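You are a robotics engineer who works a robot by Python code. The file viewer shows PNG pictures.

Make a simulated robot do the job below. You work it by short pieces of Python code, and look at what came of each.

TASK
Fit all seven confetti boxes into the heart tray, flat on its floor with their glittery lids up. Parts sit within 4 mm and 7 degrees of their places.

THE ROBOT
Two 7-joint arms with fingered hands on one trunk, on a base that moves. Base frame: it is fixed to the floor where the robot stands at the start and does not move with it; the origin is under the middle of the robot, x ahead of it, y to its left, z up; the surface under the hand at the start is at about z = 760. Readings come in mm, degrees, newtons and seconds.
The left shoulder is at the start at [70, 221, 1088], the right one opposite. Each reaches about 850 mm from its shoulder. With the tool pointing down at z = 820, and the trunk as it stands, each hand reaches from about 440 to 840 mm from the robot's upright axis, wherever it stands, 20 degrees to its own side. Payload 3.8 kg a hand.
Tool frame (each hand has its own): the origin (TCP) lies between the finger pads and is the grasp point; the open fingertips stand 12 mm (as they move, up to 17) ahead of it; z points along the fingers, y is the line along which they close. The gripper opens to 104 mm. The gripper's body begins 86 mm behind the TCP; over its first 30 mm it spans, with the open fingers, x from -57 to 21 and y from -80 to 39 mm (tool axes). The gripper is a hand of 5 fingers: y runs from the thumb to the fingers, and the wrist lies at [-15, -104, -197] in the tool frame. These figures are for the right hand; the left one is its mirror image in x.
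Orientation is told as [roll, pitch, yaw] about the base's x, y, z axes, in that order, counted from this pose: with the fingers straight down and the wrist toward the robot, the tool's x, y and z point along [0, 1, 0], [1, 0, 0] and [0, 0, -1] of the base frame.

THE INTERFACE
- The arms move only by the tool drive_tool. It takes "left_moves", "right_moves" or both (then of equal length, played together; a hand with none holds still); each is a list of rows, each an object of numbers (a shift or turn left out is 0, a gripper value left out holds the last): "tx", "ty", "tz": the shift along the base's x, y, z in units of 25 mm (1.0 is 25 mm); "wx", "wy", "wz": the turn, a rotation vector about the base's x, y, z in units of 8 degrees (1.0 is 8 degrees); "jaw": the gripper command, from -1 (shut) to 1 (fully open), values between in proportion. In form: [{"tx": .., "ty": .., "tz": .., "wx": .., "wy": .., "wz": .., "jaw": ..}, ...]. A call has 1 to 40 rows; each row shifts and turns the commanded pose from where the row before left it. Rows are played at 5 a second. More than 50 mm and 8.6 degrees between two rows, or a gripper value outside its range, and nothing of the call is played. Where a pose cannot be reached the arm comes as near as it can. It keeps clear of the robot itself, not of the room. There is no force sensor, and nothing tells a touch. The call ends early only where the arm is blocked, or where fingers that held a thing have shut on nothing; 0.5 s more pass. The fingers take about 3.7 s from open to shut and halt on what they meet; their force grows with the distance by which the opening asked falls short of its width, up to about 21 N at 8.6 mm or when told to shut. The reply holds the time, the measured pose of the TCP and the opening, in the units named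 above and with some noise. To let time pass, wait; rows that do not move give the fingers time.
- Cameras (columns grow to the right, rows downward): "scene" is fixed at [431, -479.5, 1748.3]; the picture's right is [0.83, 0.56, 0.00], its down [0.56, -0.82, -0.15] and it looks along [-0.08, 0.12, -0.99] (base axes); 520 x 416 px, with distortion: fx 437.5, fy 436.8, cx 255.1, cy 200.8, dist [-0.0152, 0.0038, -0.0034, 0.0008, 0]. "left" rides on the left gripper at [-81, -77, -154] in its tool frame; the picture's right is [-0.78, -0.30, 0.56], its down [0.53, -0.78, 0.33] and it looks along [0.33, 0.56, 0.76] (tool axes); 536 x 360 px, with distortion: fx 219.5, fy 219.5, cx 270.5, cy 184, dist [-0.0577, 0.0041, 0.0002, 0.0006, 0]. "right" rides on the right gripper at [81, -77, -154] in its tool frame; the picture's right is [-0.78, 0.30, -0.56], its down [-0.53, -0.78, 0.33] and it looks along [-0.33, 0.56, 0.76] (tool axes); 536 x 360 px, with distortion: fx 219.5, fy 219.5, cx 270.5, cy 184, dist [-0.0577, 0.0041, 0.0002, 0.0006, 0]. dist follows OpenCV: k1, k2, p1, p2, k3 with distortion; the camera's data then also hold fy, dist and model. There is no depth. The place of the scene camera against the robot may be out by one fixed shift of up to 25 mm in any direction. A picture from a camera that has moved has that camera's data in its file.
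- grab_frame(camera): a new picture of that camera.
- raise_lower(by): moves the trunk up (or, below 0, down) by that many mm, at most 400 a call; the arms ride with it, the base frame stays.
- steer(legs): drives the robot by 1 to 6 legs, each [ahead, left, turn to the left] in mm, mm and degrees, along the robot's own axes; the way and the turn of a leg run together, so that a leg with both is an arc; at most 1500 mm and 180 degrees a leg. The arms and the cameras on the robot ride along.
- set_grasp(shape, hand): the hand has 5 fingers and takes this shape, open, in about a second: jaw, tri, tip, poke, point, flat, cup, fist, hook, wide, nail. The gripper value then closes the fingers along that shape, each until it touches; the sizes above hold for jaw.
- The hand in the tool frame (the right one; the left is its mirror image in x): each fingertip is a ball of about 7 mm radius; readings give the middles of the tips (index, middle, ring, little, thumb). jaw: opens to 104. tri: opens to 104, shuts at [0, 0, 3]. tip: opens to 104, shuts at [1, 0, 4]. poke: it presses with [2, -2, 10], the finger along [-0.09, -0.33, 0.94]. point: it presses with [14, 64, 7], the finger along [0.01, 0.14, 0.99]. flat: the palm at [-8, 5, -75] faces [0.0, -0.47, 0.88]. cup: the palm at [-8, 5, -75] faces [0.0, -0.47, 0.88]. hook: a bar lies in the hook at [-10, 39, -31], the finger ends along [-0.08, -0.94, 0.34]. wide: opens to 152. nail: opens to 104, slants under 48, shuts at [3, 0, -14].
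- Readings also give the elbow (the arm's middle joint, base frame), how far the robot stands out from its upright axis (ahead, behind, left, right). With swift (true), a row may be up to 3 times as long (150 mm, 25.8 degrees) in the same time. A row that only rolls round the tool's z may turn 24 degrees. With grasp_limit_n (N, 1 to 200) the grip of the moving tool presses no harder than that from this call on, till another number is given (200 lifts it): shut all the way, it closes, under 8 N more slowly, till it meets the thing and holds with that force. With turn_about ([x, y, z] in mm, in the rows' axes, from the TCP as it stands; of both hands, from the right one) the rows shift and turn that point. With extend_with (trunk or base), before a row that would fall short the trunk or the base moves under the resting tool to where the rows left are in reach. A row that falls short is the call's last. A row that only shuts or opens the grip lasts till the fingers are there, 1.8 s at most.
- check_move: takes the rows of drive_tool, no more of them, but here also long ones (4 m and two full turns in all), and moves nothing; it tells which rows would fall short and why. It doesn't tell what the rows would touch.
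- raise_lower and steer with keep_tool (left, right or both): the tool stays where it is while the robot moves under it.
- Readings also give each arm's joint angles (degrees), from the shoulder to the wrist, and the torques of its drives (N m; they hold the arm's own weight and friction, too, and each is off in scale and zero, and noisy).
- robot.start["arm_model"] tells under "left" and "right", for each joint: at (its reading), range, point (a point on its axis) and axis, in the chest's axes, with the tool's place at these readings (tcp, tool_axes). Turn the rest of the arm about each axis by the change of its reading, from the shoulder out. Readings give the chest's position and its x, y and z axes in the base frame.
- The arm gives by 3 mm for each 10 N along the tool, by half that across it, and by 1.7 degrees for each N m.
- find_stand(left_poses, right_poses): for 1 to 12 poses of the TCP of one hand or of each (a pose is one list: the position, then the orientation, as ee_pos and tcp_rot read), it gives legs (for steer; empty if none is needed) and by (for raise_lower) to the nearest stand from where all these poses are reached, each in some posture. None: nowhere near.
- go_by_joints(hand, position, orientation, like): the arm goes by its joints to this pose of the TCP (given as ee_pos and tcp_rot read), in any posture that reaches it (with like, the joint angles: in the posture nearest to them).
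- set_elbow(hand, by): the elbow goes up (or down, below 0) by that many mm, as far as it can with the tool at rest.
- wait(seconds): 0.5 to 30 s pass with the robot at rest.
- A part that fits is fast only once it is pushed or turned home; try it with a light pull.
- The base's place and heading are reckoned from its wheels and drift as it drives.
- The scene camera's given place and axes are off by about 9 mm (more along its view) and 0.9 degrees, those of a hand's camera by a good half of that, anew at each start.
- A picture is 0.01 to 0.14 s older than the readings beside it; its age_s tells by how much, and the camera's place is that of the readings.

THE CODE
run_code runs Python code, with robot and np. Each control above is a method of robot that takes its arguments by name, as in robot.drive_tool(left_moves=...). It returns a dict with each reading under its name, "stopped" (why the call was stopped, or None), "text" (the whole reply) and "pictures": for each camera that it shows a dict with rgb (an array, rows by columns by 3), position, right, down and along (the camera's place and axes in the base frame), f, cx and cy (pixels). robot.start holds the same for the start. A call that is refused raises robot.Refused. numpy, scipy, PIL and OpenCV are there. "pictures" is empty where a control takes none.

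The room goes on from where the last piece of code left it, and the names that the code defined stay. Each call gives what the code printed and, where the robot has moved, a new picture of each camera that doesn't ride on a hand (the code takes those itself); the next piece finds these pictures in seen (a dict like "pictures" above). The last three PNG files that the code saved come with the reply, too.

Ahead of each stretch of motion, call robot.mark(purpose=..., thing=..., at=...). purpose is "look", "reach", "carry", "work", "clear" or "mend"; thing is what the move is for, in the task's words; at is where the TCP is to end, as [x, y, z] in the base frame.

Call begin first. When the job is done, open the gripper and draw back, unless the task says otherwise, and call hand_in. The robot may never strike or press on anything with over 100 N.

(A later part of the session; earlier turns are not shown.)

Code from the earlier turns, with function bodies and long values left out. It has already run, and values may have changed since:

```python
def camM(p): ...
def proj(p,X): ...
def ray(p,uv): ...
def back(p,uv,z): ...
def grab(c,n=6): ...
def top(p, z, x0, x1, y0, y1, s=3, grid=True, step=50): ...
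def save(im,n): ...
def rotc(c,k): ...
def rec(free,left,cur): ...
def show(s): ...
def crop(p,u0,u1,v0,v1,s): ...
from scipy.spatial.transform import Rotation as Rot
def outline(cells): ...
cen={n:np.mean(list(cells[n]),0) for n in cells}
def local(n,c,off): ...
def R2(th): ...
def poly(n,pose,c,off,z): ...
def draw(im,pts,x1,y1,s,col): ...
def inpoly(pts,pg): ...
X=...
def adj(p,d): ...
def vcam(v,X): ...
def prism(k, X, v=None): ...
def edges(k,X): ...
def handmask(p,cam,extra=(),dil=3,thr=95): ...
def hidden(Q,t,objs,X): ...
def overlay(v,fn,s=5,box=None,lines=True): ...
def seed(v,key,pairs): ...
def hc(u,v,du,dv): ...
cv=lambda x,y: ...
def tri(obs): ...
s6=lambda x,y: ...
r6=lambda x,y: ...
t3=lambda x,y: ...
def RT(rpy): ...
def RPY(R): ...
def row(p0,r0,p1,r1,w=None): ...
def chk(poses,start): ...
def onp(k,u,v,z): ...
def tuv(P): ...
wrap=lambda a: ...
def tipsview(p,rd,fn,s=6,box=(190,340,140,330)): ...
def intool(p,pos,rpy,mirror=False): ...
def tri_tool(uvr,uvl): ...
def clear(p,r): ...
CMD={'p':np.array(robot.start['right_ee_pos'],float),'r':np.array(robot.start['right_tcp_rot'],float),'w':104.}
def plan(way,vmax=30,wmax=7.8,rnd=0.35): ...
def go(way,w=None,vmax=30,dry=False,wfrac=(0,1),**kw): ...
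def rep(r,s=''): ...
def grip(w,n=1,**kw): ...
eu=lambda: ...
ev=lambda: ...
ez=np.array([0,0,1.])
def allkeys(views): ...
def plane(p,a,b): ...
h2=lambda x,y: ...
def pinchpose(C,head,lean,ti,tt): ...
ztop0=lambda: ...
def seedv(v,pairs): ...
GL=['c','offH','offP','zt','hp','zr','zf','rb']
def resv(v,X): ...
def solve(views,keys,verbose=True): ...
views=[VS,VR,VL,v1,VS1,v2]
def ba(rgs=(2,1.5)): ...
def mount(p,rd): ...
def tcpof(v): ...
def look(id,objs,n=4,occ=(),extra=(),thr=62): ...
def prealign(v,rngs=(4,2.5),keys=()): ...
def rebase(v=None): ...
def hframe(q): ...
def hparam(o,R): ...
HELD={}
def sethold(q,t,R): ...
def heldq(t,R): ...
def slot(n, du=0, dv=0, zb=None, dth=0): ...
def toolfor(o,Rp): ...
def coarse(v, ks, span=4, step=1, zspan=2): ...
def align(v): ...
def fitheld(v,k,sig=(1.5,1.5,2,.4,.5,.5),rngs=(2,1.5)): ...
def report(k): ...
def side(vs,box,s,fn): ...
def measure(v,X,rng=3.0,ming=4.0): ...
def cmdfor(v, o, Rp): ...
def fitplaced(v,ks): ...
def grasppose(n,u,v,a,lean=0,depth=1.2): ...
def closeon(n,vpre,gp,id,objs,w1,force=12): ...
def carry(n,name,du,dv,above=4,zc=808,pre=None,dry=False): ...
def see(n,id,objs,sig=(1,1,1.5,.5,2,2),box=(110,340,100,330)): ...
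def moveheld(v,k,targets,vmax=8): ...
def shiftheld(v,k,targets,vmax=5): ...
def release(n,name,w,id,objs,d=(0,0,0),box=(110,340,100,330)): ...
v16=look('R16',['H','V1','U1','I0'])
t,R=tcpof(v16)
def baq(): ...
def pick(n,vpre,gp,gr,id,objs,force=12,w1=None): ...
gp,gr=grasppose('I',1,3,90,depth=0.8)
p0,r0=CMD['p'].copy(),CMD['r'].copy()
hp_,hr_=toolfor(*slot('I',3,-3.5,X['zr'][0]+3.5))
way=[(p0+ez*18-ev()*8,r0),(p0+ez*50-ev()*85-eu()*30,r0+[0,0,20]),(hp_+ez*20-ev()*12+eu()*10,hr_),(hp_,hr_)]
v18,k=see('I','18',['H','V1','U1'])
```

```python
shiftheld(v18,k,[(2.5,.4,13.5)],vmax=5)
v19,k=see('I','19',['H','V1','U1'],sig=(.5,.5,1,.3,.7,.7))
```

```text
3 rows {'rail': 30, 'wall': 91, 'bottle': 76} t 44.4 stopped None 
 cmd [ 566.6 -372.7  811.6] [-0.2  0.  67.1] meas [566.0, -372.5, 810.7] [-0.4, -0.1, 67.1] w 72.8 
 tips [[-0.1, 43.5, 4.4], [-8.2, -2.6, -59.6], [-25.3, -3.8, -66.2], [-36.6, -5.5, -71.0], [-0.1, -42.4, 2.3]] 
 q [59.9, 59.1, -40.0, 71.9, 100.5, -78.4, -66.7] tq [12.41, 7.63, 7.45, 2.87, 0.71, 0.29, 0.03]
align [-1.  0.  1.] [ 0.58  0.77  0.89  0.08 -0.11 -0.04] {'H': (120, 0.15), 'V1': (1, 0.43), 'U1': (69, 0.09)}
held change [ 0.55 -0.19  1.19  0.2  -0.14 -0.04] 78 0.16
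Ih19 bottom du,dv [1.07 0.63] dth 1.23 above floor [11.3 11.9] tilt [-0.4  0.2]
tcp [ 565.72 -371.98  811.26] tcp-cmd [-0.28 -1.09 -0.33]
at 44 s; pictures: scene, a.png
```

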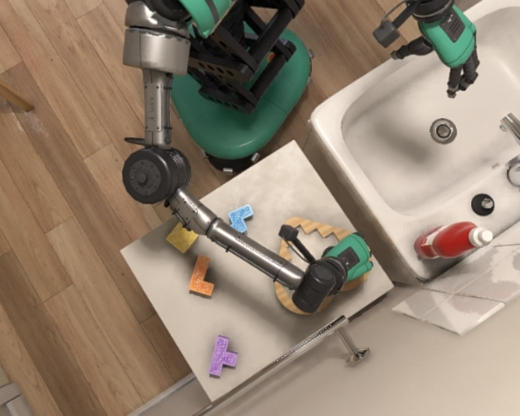

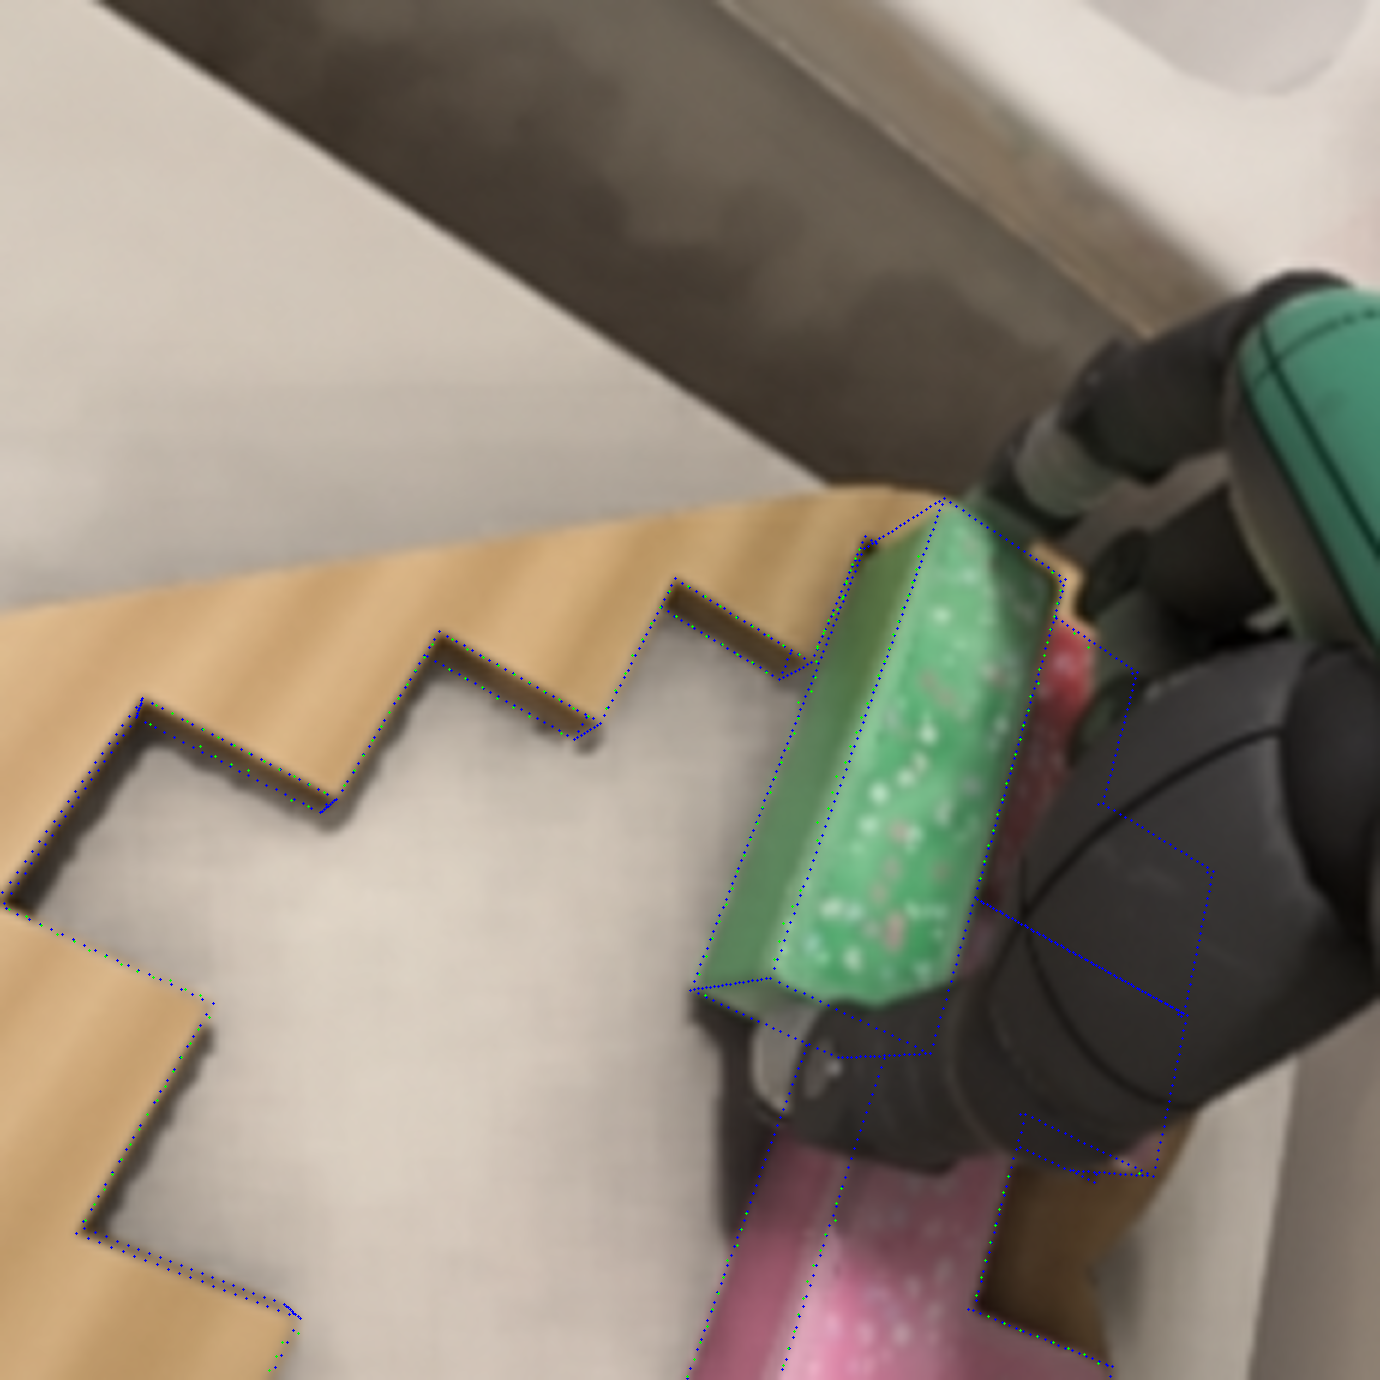

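```python
def shiftheld(v,k,targets,vmax=5,gain=0.85):
    o,R=hframe(X[k]);b=o-R[:,2]*X['hp'][0];t,Rt=tcpof(v);sethold(X[k],t,Rt)
    dth=-wrap(X[k][2]-X['H'][2])*gain;Rz=Rot.from_euler('z',dth,degrees=True).as_matrix();b=t+Rz@(b-t)
    way=[(v['cmd'][0]+(onp('H',*cen[k[0]],X['zf'][0]+h)+eu()*du+ev()*dv-b),v['cmd'][1]+[0,0,dth]) for du,dv,h in targets];return go(way,vmax=vmax)
shiftheld(v19,k,[(1.1,.6,7)],vmax=5)
v20,k=see('I','20',['H','V1','U1'],sig=(.5,.5,1,.6,1,1))
```

```text
3 rows {'rail': 30, 'wall': 91, 'bottle': 76} t 45.3 stopped None 
 cmd [ 566.6 -372.7  807. ] [-0.2  0.  66.1] meas [565.7, -373.1, 806.5] [-0.3, -0.2, 66.1] w 73.2 
 tips [[-0.1, 43.5, 4.4], [-8.2, -2.6, -59.6], [-25.3, -3.8, -66.2], [-36.6, -5.5, -71.0], [0.3, -43.4, 3.0]] 
 q [59.2, 59.2, -39.9, 72.0, 100.4, -77.5, -66.1] tq [12.51, 6.89, 7.37, 2.68, 0.67, 0.34, 0.04]
align [-1. -2.  1.] [ 0.49 -1.08  0.9   0.12 -0.11 -0.  ] {'H': (123, 0.19), 'U1': (69, 0.12)}
held change [-0.35  0.07 -0.65 -0.11  0.23  0.01] 77 0.1
Ih20 bottom du,dv [1.69 0.67] dth -0.42 above floor [6.6 7.1] tilt [-0.1  0.4]
tcp [ 565.93 -372.73  806.59] tcp-cmd [ 0.3  -0.57 -0.39]
at 45 s; pictures: scene, a.png
```

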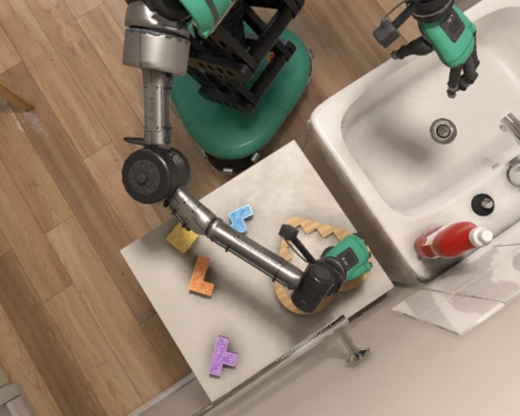

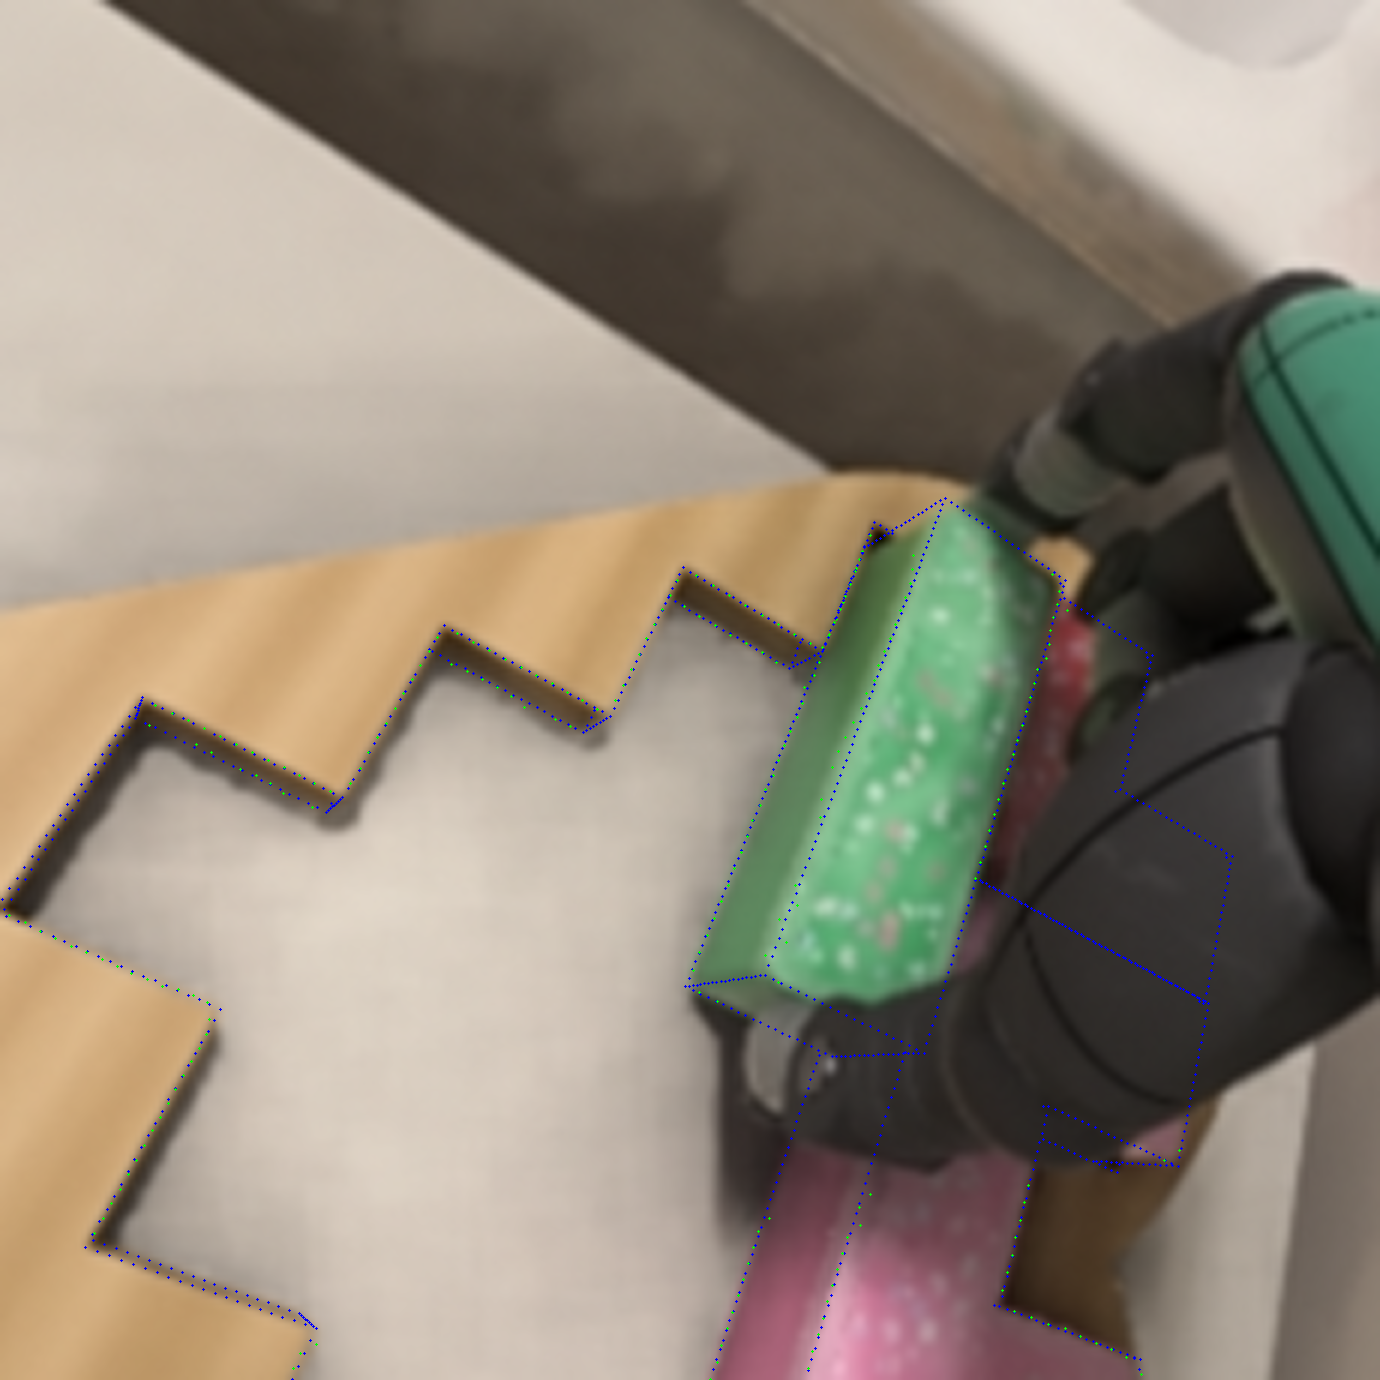

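```python
shiftheld(v20,k,[(-.8,1.2,2.6)],vmax=5)
v21,k=see('I','21',['H','V1','U1'],sig=(.5,.5,1,.4,1,1))
```

```text
3 rows {'rail': 28, 'wall': 92, 'bottle': 74} t 46.2 stopped None 
 cmd [ 568.  -370.6  802.7] [-0.2  0.  66.4] meas [567.7, -371.5, 802.3] [-0.3, -0.1, 66.2] w 73.2 
 tips [[-0.1, 43.5, 4.4], [-8.2, -2.6, -59.6], [-25.3, -3.8, -66.2], [-36.6, -5.5, -71.0], [0.3, -43.4, 3.0]] 
 q [59.4, 58.4, -40.1, 71.2, 100.0, -77.4, -66.4] tq [13.58, 7.08, 7.55, 2.14, 0.55, 0.47, -0.06]
align [0. 0. 1.] [-0.19  0.41 -0.32  0.07 -0.12 -0.03] {'H': (126, 0.15), 'V1': (1, 1.77), 'U1': (72, 0.09)}
held change [-0.2   0.19  0.2  -0.05 -0.23 -0.08] 67 0.1
Ih21 bottom du,dv [-1.08  1.74] dth -0.12 above floor [2.8 3.3] tilt [-0.3  0.3]
tcp [ 568.15 -370.72  802.87] tcp-cmd [0.07 0.15 0.12]
at 46 s; pictures: scene, a.png
```

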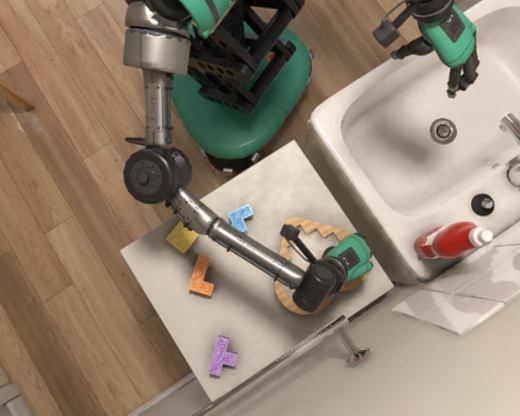

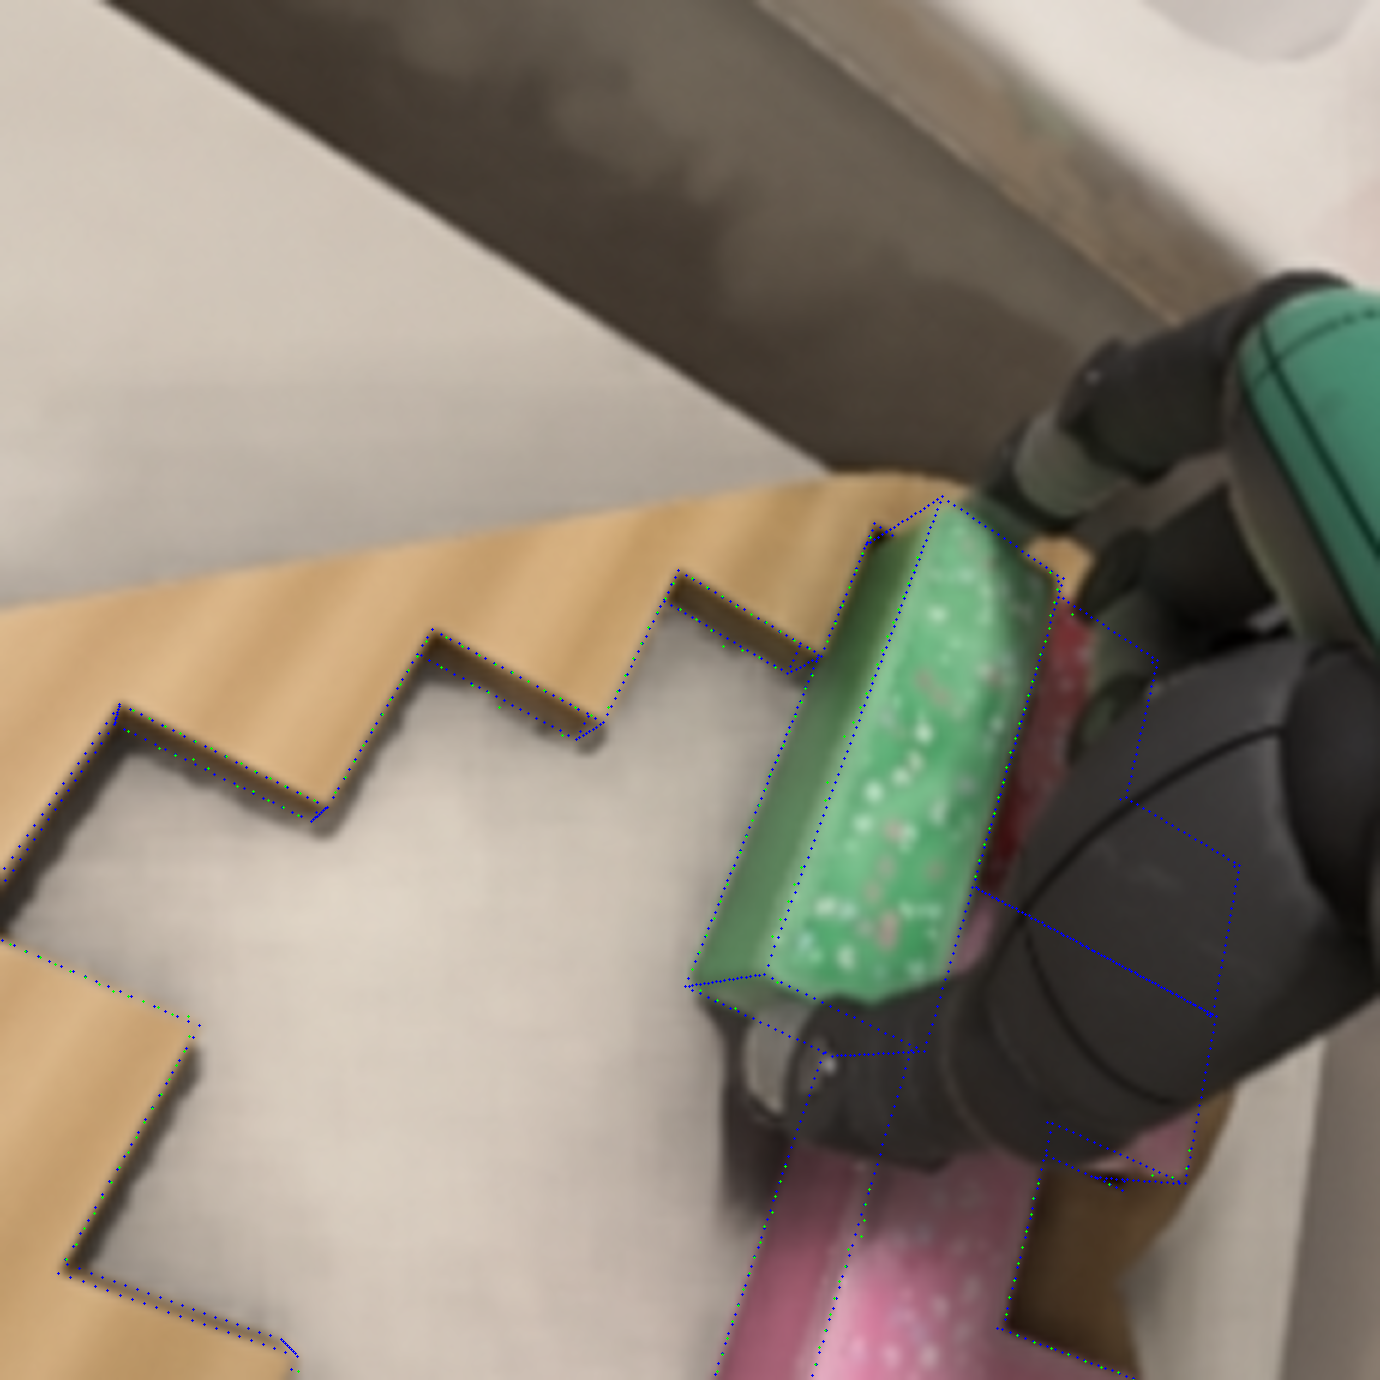

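```python
v22=release('I','green bar confetti box',90,'22',['H','U1'])
```

```text
grip t 47.8 stopped None 
 cmd [ 568.  -370.6  802.7] [-0.2  0.  66.4] meas [568.1, -372.0, 802.4] [-0.4, -0.1, 66.1] w 88.9 
 tips [[-0.3, 52.6, 3.9], [-8.7, -4.2, -47.6], [-24.8, -6.8, -56.8], [-36.4, -7.6, -62.9], [-0.1, -52.8, 2.8]] 
 q [59.4, 58.5, -40.1, 71.2, 100.0, -77.3, -66.4] tq [12.55, 7.24, 7.26, 2.52, 0.69, 0.23, -0.02]
align [0. 0. 1.] [-0.14  0.35 -0.2   0.03 -0.14 -0.02] {'H': (131, 0.17), 'U1': (72, 0.1)}
87 0.12 I1 du,dv [-0.63  1.82] dth -0.03
at 48 s; pictures: scene, a.png
```

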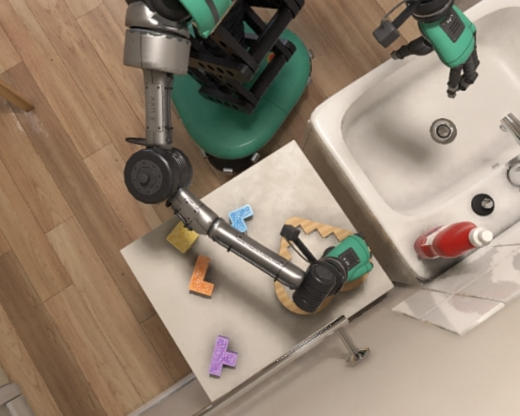

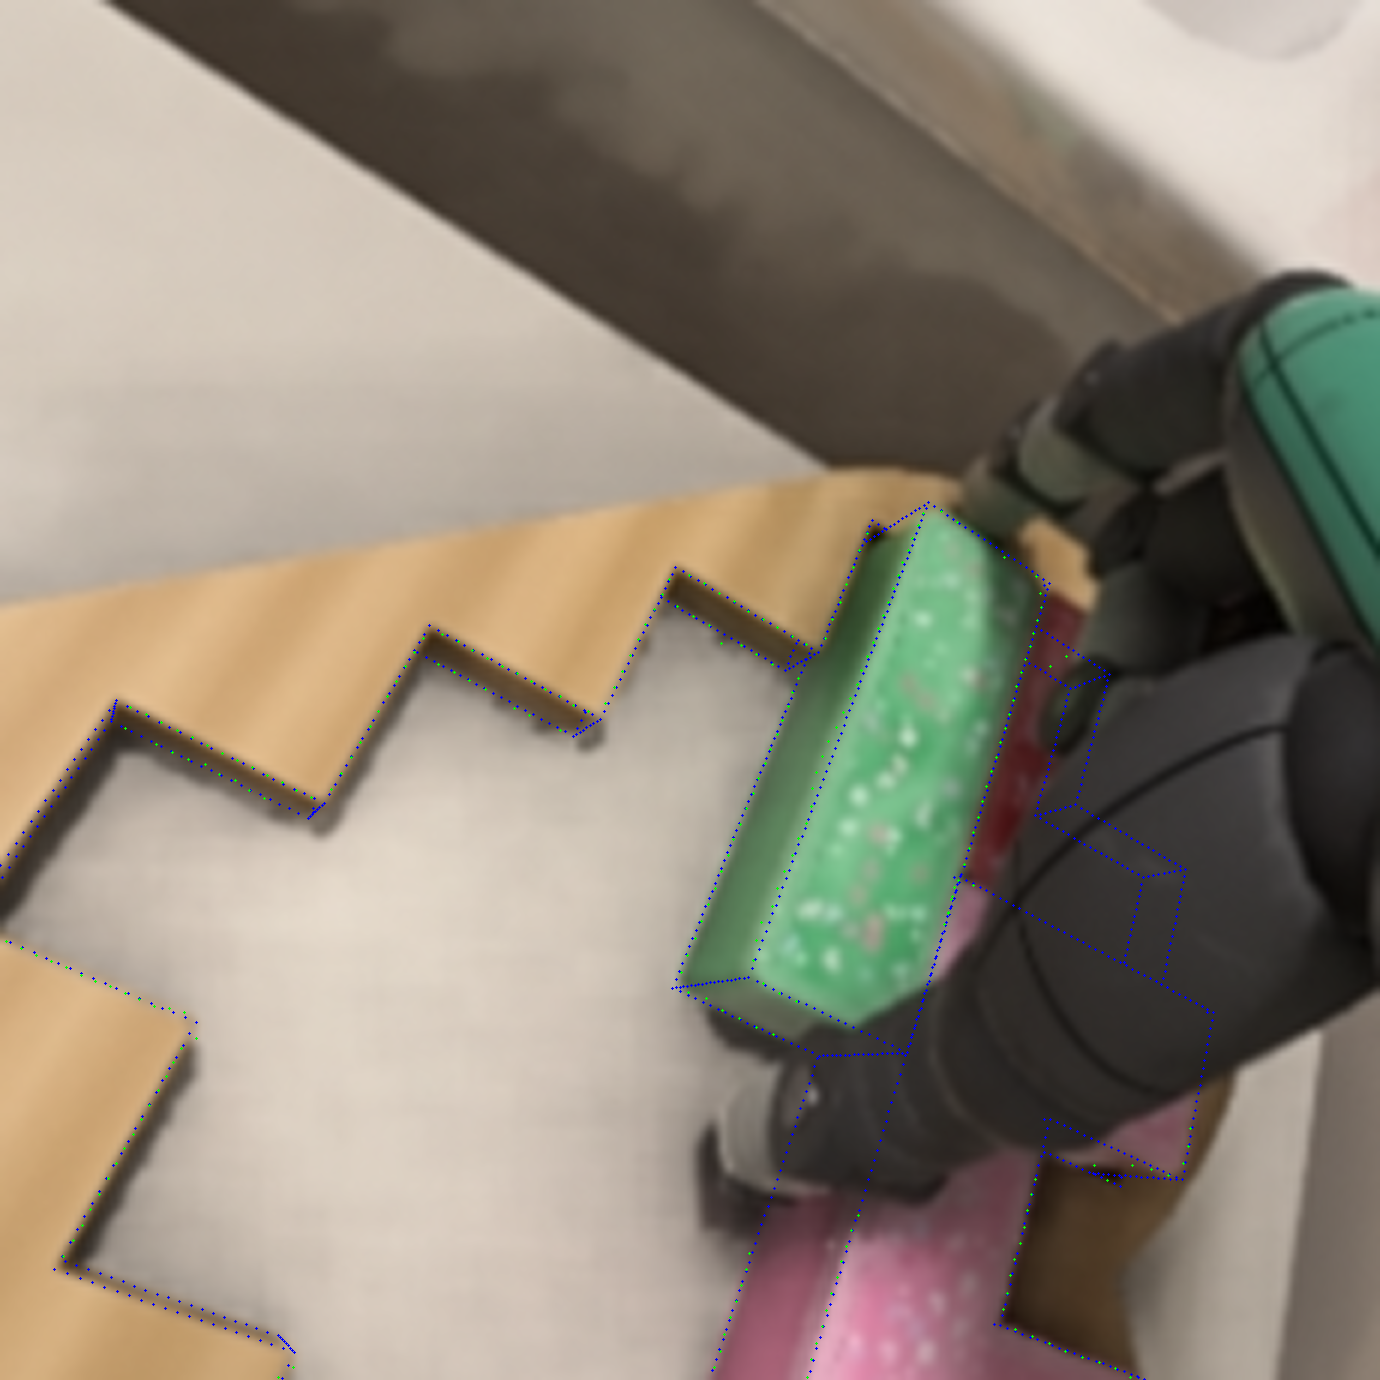

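```python
# later views: the red box was nudged snug by the green one, so keep the old views on a frozen copy
X['V2']=X['V1'].copy()
for v in views: v['objs']=['V2' if k=='V1' else k for k in v['objs']];v['M']={('V2' if k=='V1' else k):m for k,m in v['M'].items()}
X['V1']=X['V1']+np.r_[ev()[:2]*.8,0]
gp,gr=grasppose('L',2,2.13,90,depth=0.8);print(gp,gr)
p0,r0=CMD['p'].copy(),CMD['r'].copy()
way=[(p0+ez*34,r0),(p0+ez*32+(gp-p0)*[.6,.6,0],r0+(gr-r0)*.6),(gp+ez*21,gr)]
Q=go(way,dry=True);print(chk([(gp+ez*21,gr),(gp,gr)],(p0,r0))['text'])
```

```text
[ 349.72245945 -579.4647618   781.98118041] [  0.           0.         108.09716641]
13 rows {'rail': 28, 'wall': 92, 'bottle': 74} every row is in reach
every row is in reach
right fingertips at the last pose, as now bent (base frame): [[333.0, -530.0, 778.0], [359.0, -581.0, 830.0], [375.0, -578.0, 839.0], [387.0, -576.0, 845.0], [366.0, -630.0, 779.0]]
at 48 s; pictures: scene
```

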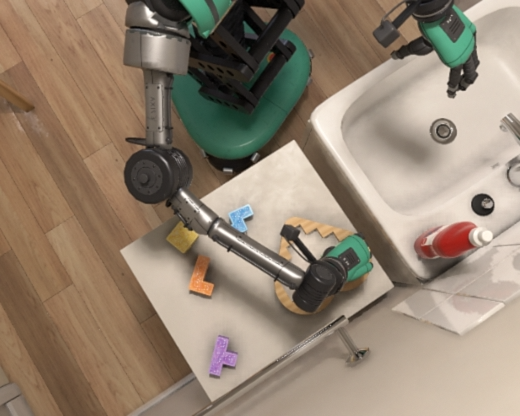

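```python
robot.mark(purpose='reach',thing='orange L confetti box',at=[float(x) for x in gp])
go(way,w=93,wfrac=(.2,.3))
v23=look('R23',['L0','O0','S0','H'],occ=['I1','U1','V1']);align(v23);views.append(v23);baq();t,R=tcpof(v23);print(t-CMD['p'],RPY(R)-gr,X['L0'],X['O0'])
overlay(v23,'a.png',4,[0,380,40,340])
```

```text
13 rows {'rail': 28, 'wall': 92, 'bottle': 74} t 50.9 stopped None 
 cmd [ 349.7 -579.5  803. ] [  0.    0.  108.1] meas [346.8, -579.2, 803.1] [-0.2, -0.3, 108.2] w 92.8 
 tips [[0.4, 52.5, 3.7], [-9.5, -3.8, -47.4], [-24.6, -7.2, -56.6], [-37.2, -7.6, -61.5], [0.6, -55.2, 3.5]] 
 q [41.5, 83.8, -37.7, 61.1, 116.5, -105.9, -132.0] tq [7.41, 13.39, 6.46, 0.17, 0.47, -0.6, 0.02]
align [-2.  0.  1.] [ 0.5   1.38  0.98 -0.09  0.04 -0.1 ] {'L0': (100, 0.09), 'O0': (69, 0.07), 'S0': (11, 0.11)}
{'c': 25.91, 'offH': 0.56, 'offP': -0.31, 'zt': 758.17, 'hp': 24.74, 'zr': 787.62, 'zf': 776.29, 'rb': 0.47} [ 545.41 -418.34  -23.2 ] [ 4.47 -0.58 -2.85  0.18  0.28  0.3 ]
V1 du,dv [-0.22  0.86] dth 0.37
U1 du,dv [-0.68  1.09] dth 0.1
I1 du,dv [-0.82  1.7 ] dth 0.08
[-1.43348343  0.44222279  0.56379444] [-0.33361273 -0.25537727 -0.02543141] [ 354.43946471 -585.34480999   17.86649342] [ 270.49580604 -538.10038723   -4.16402303]
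at 51 s; pictures: scene, a.png
```

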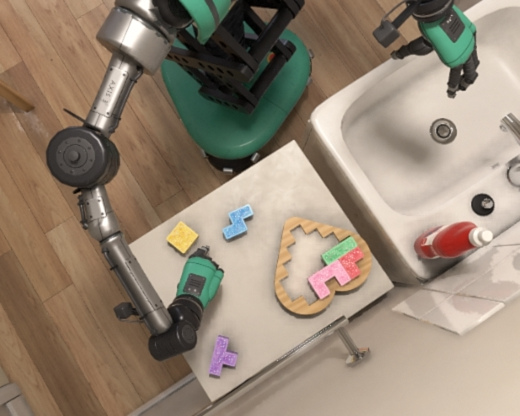

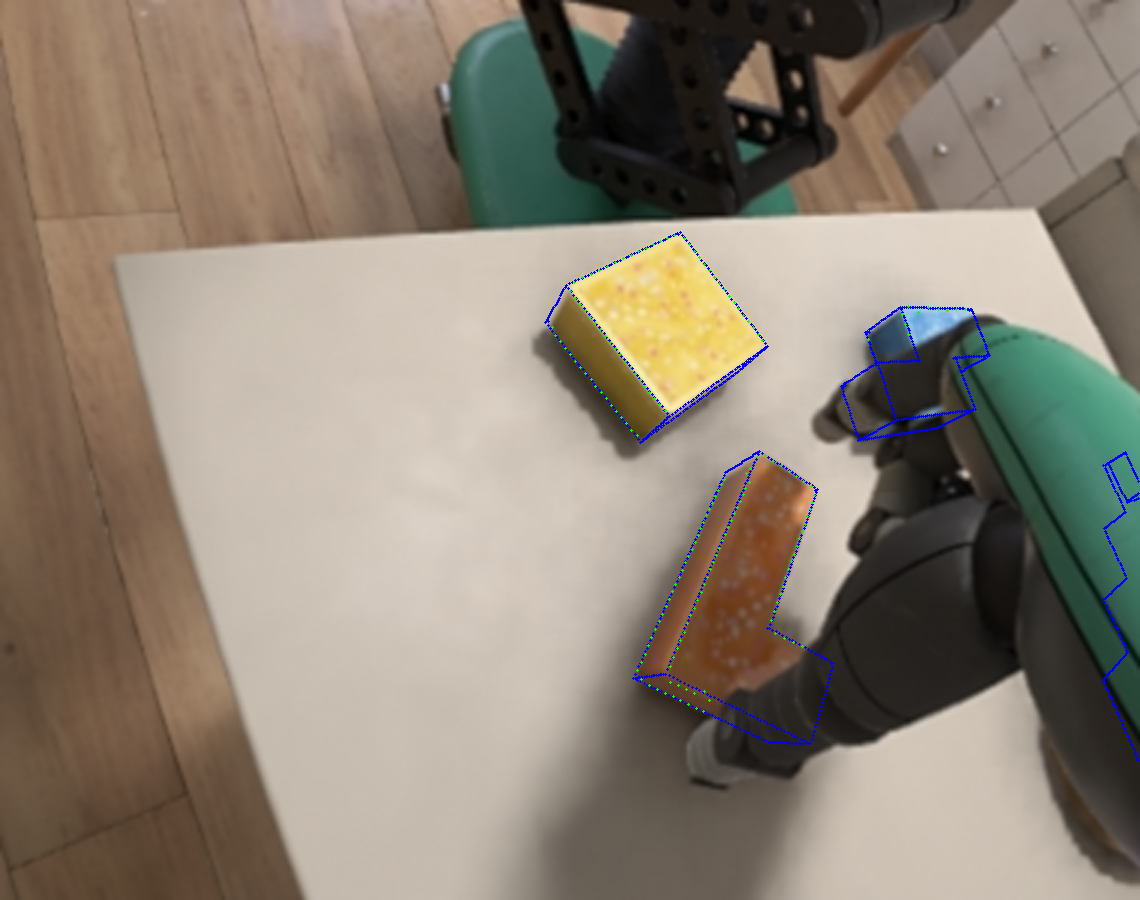

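```python
gp,gr=grasppose('L',2.03,2.11,90,depth=0.8)
v24,k=pick('L',v23,gp,gr,'24',['O0'],force=14)
print(HELD['o'])
```

```text
3 rows {'rail': 73, 'wall': 142, 'bottle': 375} t 51.9 stopped None 
 cmd [ 350.4 -580.8  781.6] [  0.3   0.3 107.9] meas [351.9, -580.5, 781.8] [0.2, 0.3, 108.1] w 92.8 
 tips [[0.4, 52.5, 3.7], [-9.5, -3.8, -47.4], [-24.6, -7.2, -56.6], [-37.2, -7.6, -61.5], [0.6, -55.2, 3.5]] 
 q [41.7, 80.7, -37.9, 58.7, 113.5, -104.9, -132.9] tq [6.83, 14.45, 6.12, 0.25, 0.62, -0.48, -0.03]
grip t 53.5 stopped None 
 cmd [ 350.4 -580.8  781.6] [  0.3   0.3 107.9] meas [352.0, -580.6, 781.5] [0.2, 0.3, 108.0] w 75.3 
 tips [[-0.8, 42.2, 4.4], [-8.6, -5.1, -51.7], [-23.9, -7.4, -59.8], [-36.6, -8.2, -66.6], [-0.5, -44.9, 3.2]] 
 q [41.8, 80.7, -37.9, 58.6, 113.5, -104.9, -133.0] tq [7.32, 13.93, 6.32, 0.23, 0.56, -0.49, 0.01]
align [-1.  3. -2.] [-0.51  0.59 -0.26 -0.02 -0.04 -0.01] {'O0': (74, 0.03)}
tcp-gp [ 3.12707157  0.71259486 -1.75198024]
held change [ 0.11 -1.42 -0.2  -0.13 -0.07 -0.38] 91 0.11
Lh24 bottom du,dv [249.39 -89.47] dth 40.87 above floor [-18.5 -18. ] tilt [-0.1 -0.4]
[-0.067329   -7.56705308 -2.37833028]
at 53 s; pictures: scene, a.png
```

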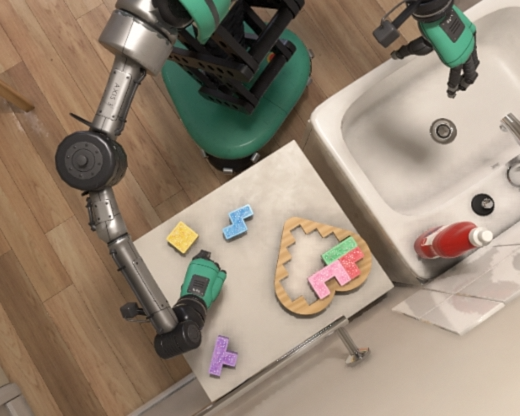

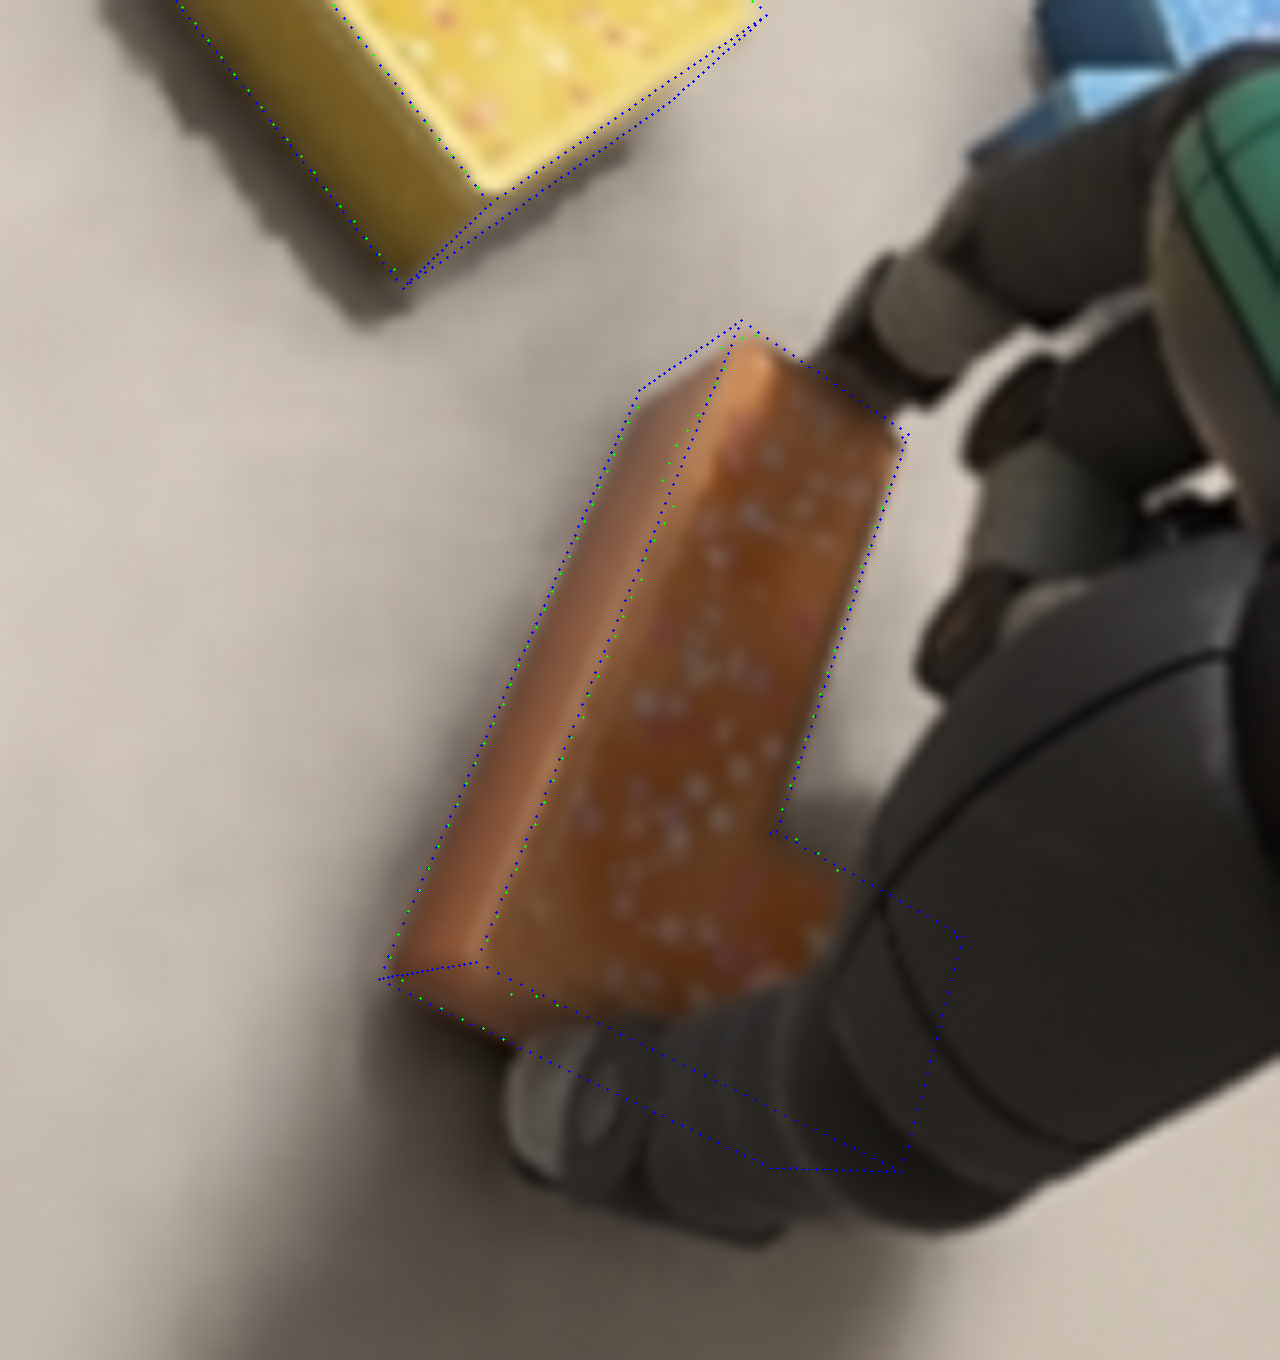

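```python
p0,r0=CMD['p'].copy(),CMD['r'].copy()
hp_,hr_=toolfor(*slot('L',3.5,-2.5,X['zr'][0]+4))
way=[(p0+ez*50,r0),(hp_+ez*18-ev()*8+eu()*8,hr_),(hp_,hr_)]
go(way,dry=True)
robot.mark(purpose='carry',thing='orange L confetti box',at=[float(x) for x in toolfor(*slot('L'))[0]])
go(way)
v25,k=see('L','25',['H','V1','U1','I1'])
```

```text
13 rows {'rail': 51, 'wall': 112, 'bottle': 110} every row is in reach
13 rows {'rail': 51, 'wall': 112, 'bottle': 110} t 56.7 stopped None 
 cmd [ 534.4 -388.1  814. ] [ 0.5  0.1 67.2] meas [535.1, -387.1, 812.4] [0.4, 0.0, 67.3] w 75.1 
 tips [[-0.8, 42.2, 4.4], [-8.6, -3.1, -57.4], [-24.7, -3.9, -64.5], [-37.6, -5.9, -70.7], [-0.5, -44.9, 3.2]] 
 q [54.7, 65.5, -38.1, 77.6, 105.0, -77.5, -66.9] tq [11.18, 8.85, 7.94, 2.41, 0.81, 0.32, -0.05]
align [-2. -1.  2.] [ 0.75  0.11  1.06 -0.01  0.07  0.08] {'H': (117, 0.18), 'V1': (2, 0.13), 'U1': (25, 0.04), 'I1': (2, 1.08)}
held change [-0.4  -0.2   0.38  0.06  0.14 -0.37] 93 0.11
Lh25 bottom du,dv [ 1.9  -2.71] dth 0.45 above floor [13.5 14.4] tilt [ 0.3 -0.5]
tcp [ 535.   -386.44  812.55] tcp-cmd [-1.73 -0.07 -1.42]
at 57 s; pictures: scene, a.png
```

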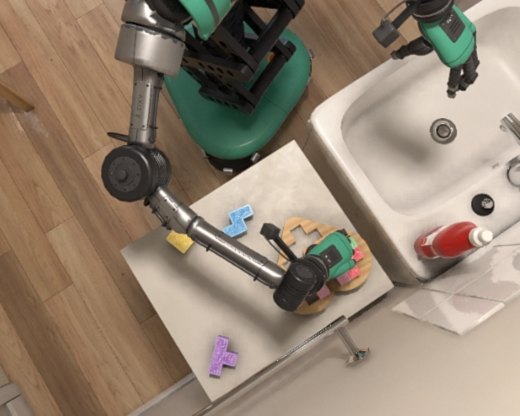

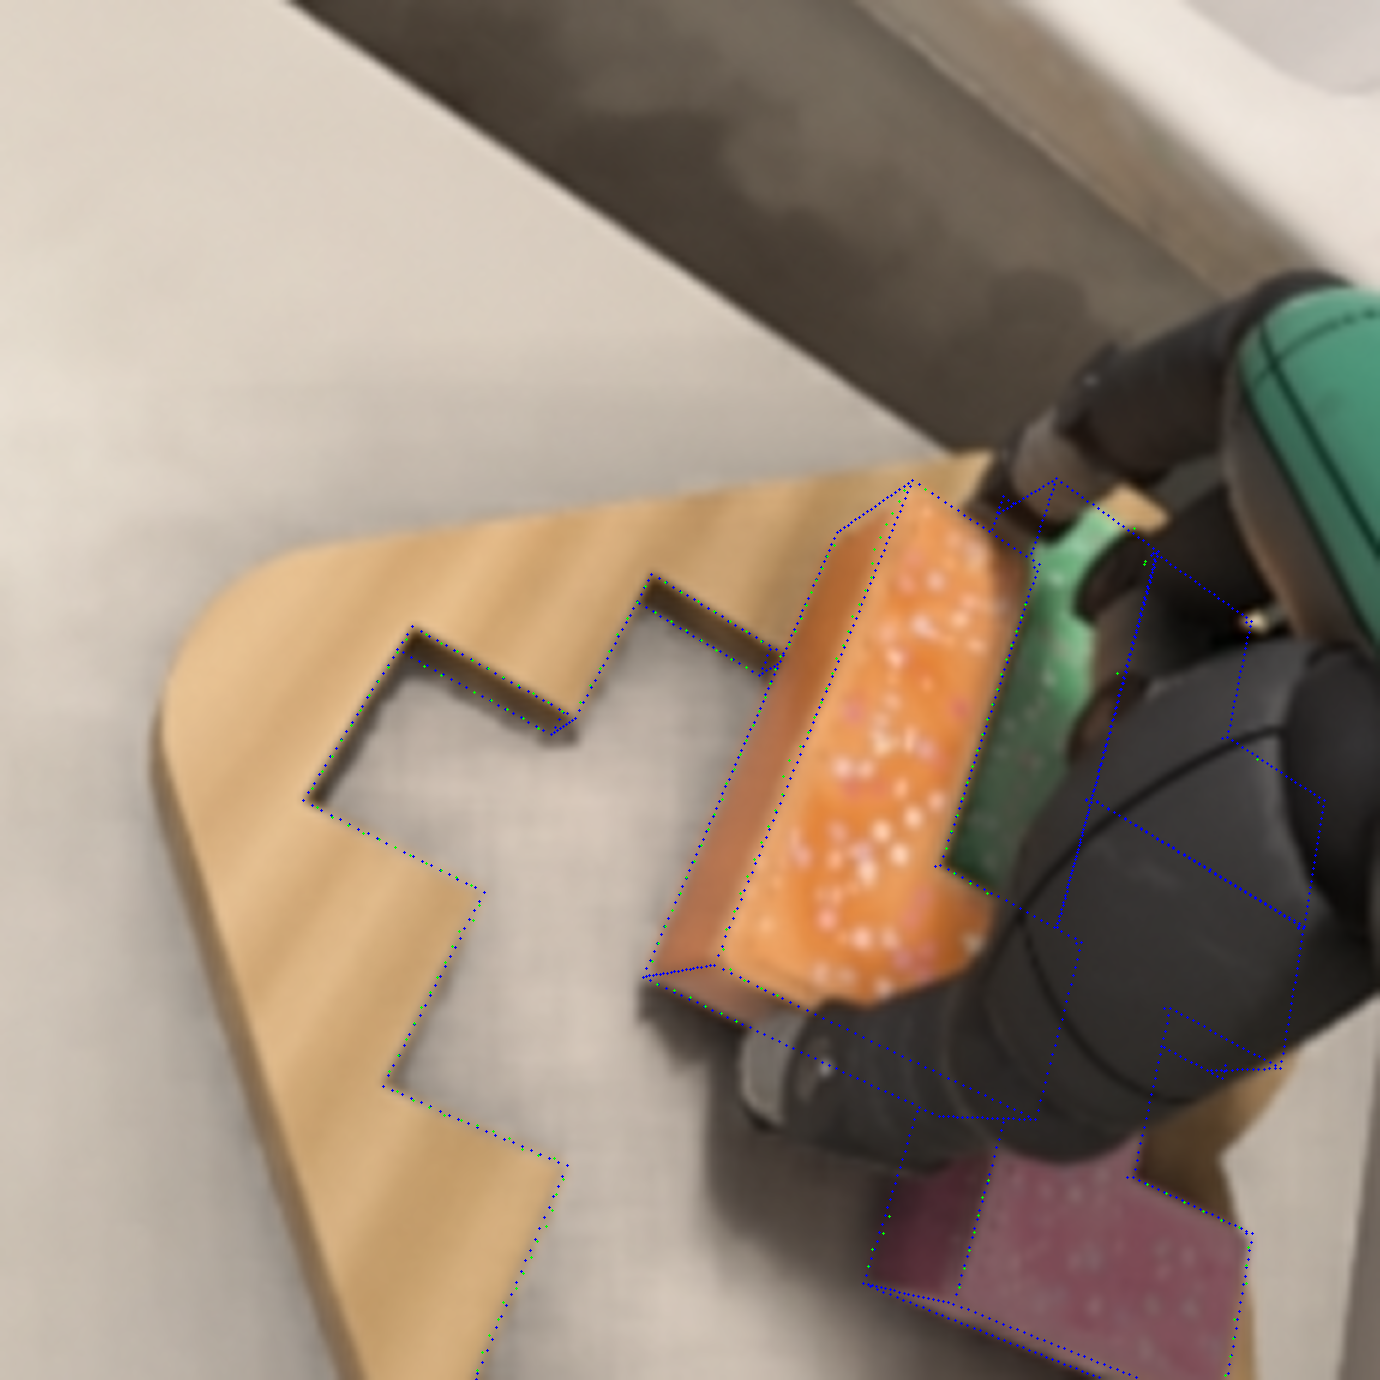

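```python
shiftheld(v25,k,[(1.9,.9,13.8),(1.7,.9,8)],vmax=3.5)
v26,k=see('L','26',['H','V1','U1','I1'],sig=(.6,.6,1,.6,1.5,1.5))
```

```text
5 rows {'rail': 46, 'wall': 109, 'bottle': 108} t 58.0 stopped None 
 cmd [ 537.8 -389.3  808. ] [ 0.5  0.1 66.8] meas [539.3, -389.6, 807.0] [0.5, 0.0, 66.8] w 75.1 
 tips [[-0.8, 42.2, 4.4], [-8.6, -3.1, -57.4], [-24.7, -3.9, -64.5], [-37.6, -5.9, -70.7], [-0.5, -44.9, 3.2]] 
 q [54.8, 64.7, -38.2, 76.1, 104.5, -77.3, -67.5] tq [11.87, 8.56, 7.74, 2.43, 0.73, 0.23, 0.0]
align [ 1. -1.  1.] [-1.22 -0.55 -0.2   0.05 -0.1   0.04] {'H': (133, 0.17), 'V1': (2, 0.12), 'U1': (25, 0.12), 'I1': (6, 0.15)}
held change [-0.04 -0.08  0.42  0.15  0.43  0.3 ] 93 0.12
Lh26 bottom du,dv [3.29 1.28] dth 0.4 above floor [7.8 9. ] tilt [ 0.7 -0.2]
tcp [ 538.36 -389.41  806.78] tcp-cmd [-0.12  0.53 -1.25]
at 58 s; pictures: scene, a.png
```

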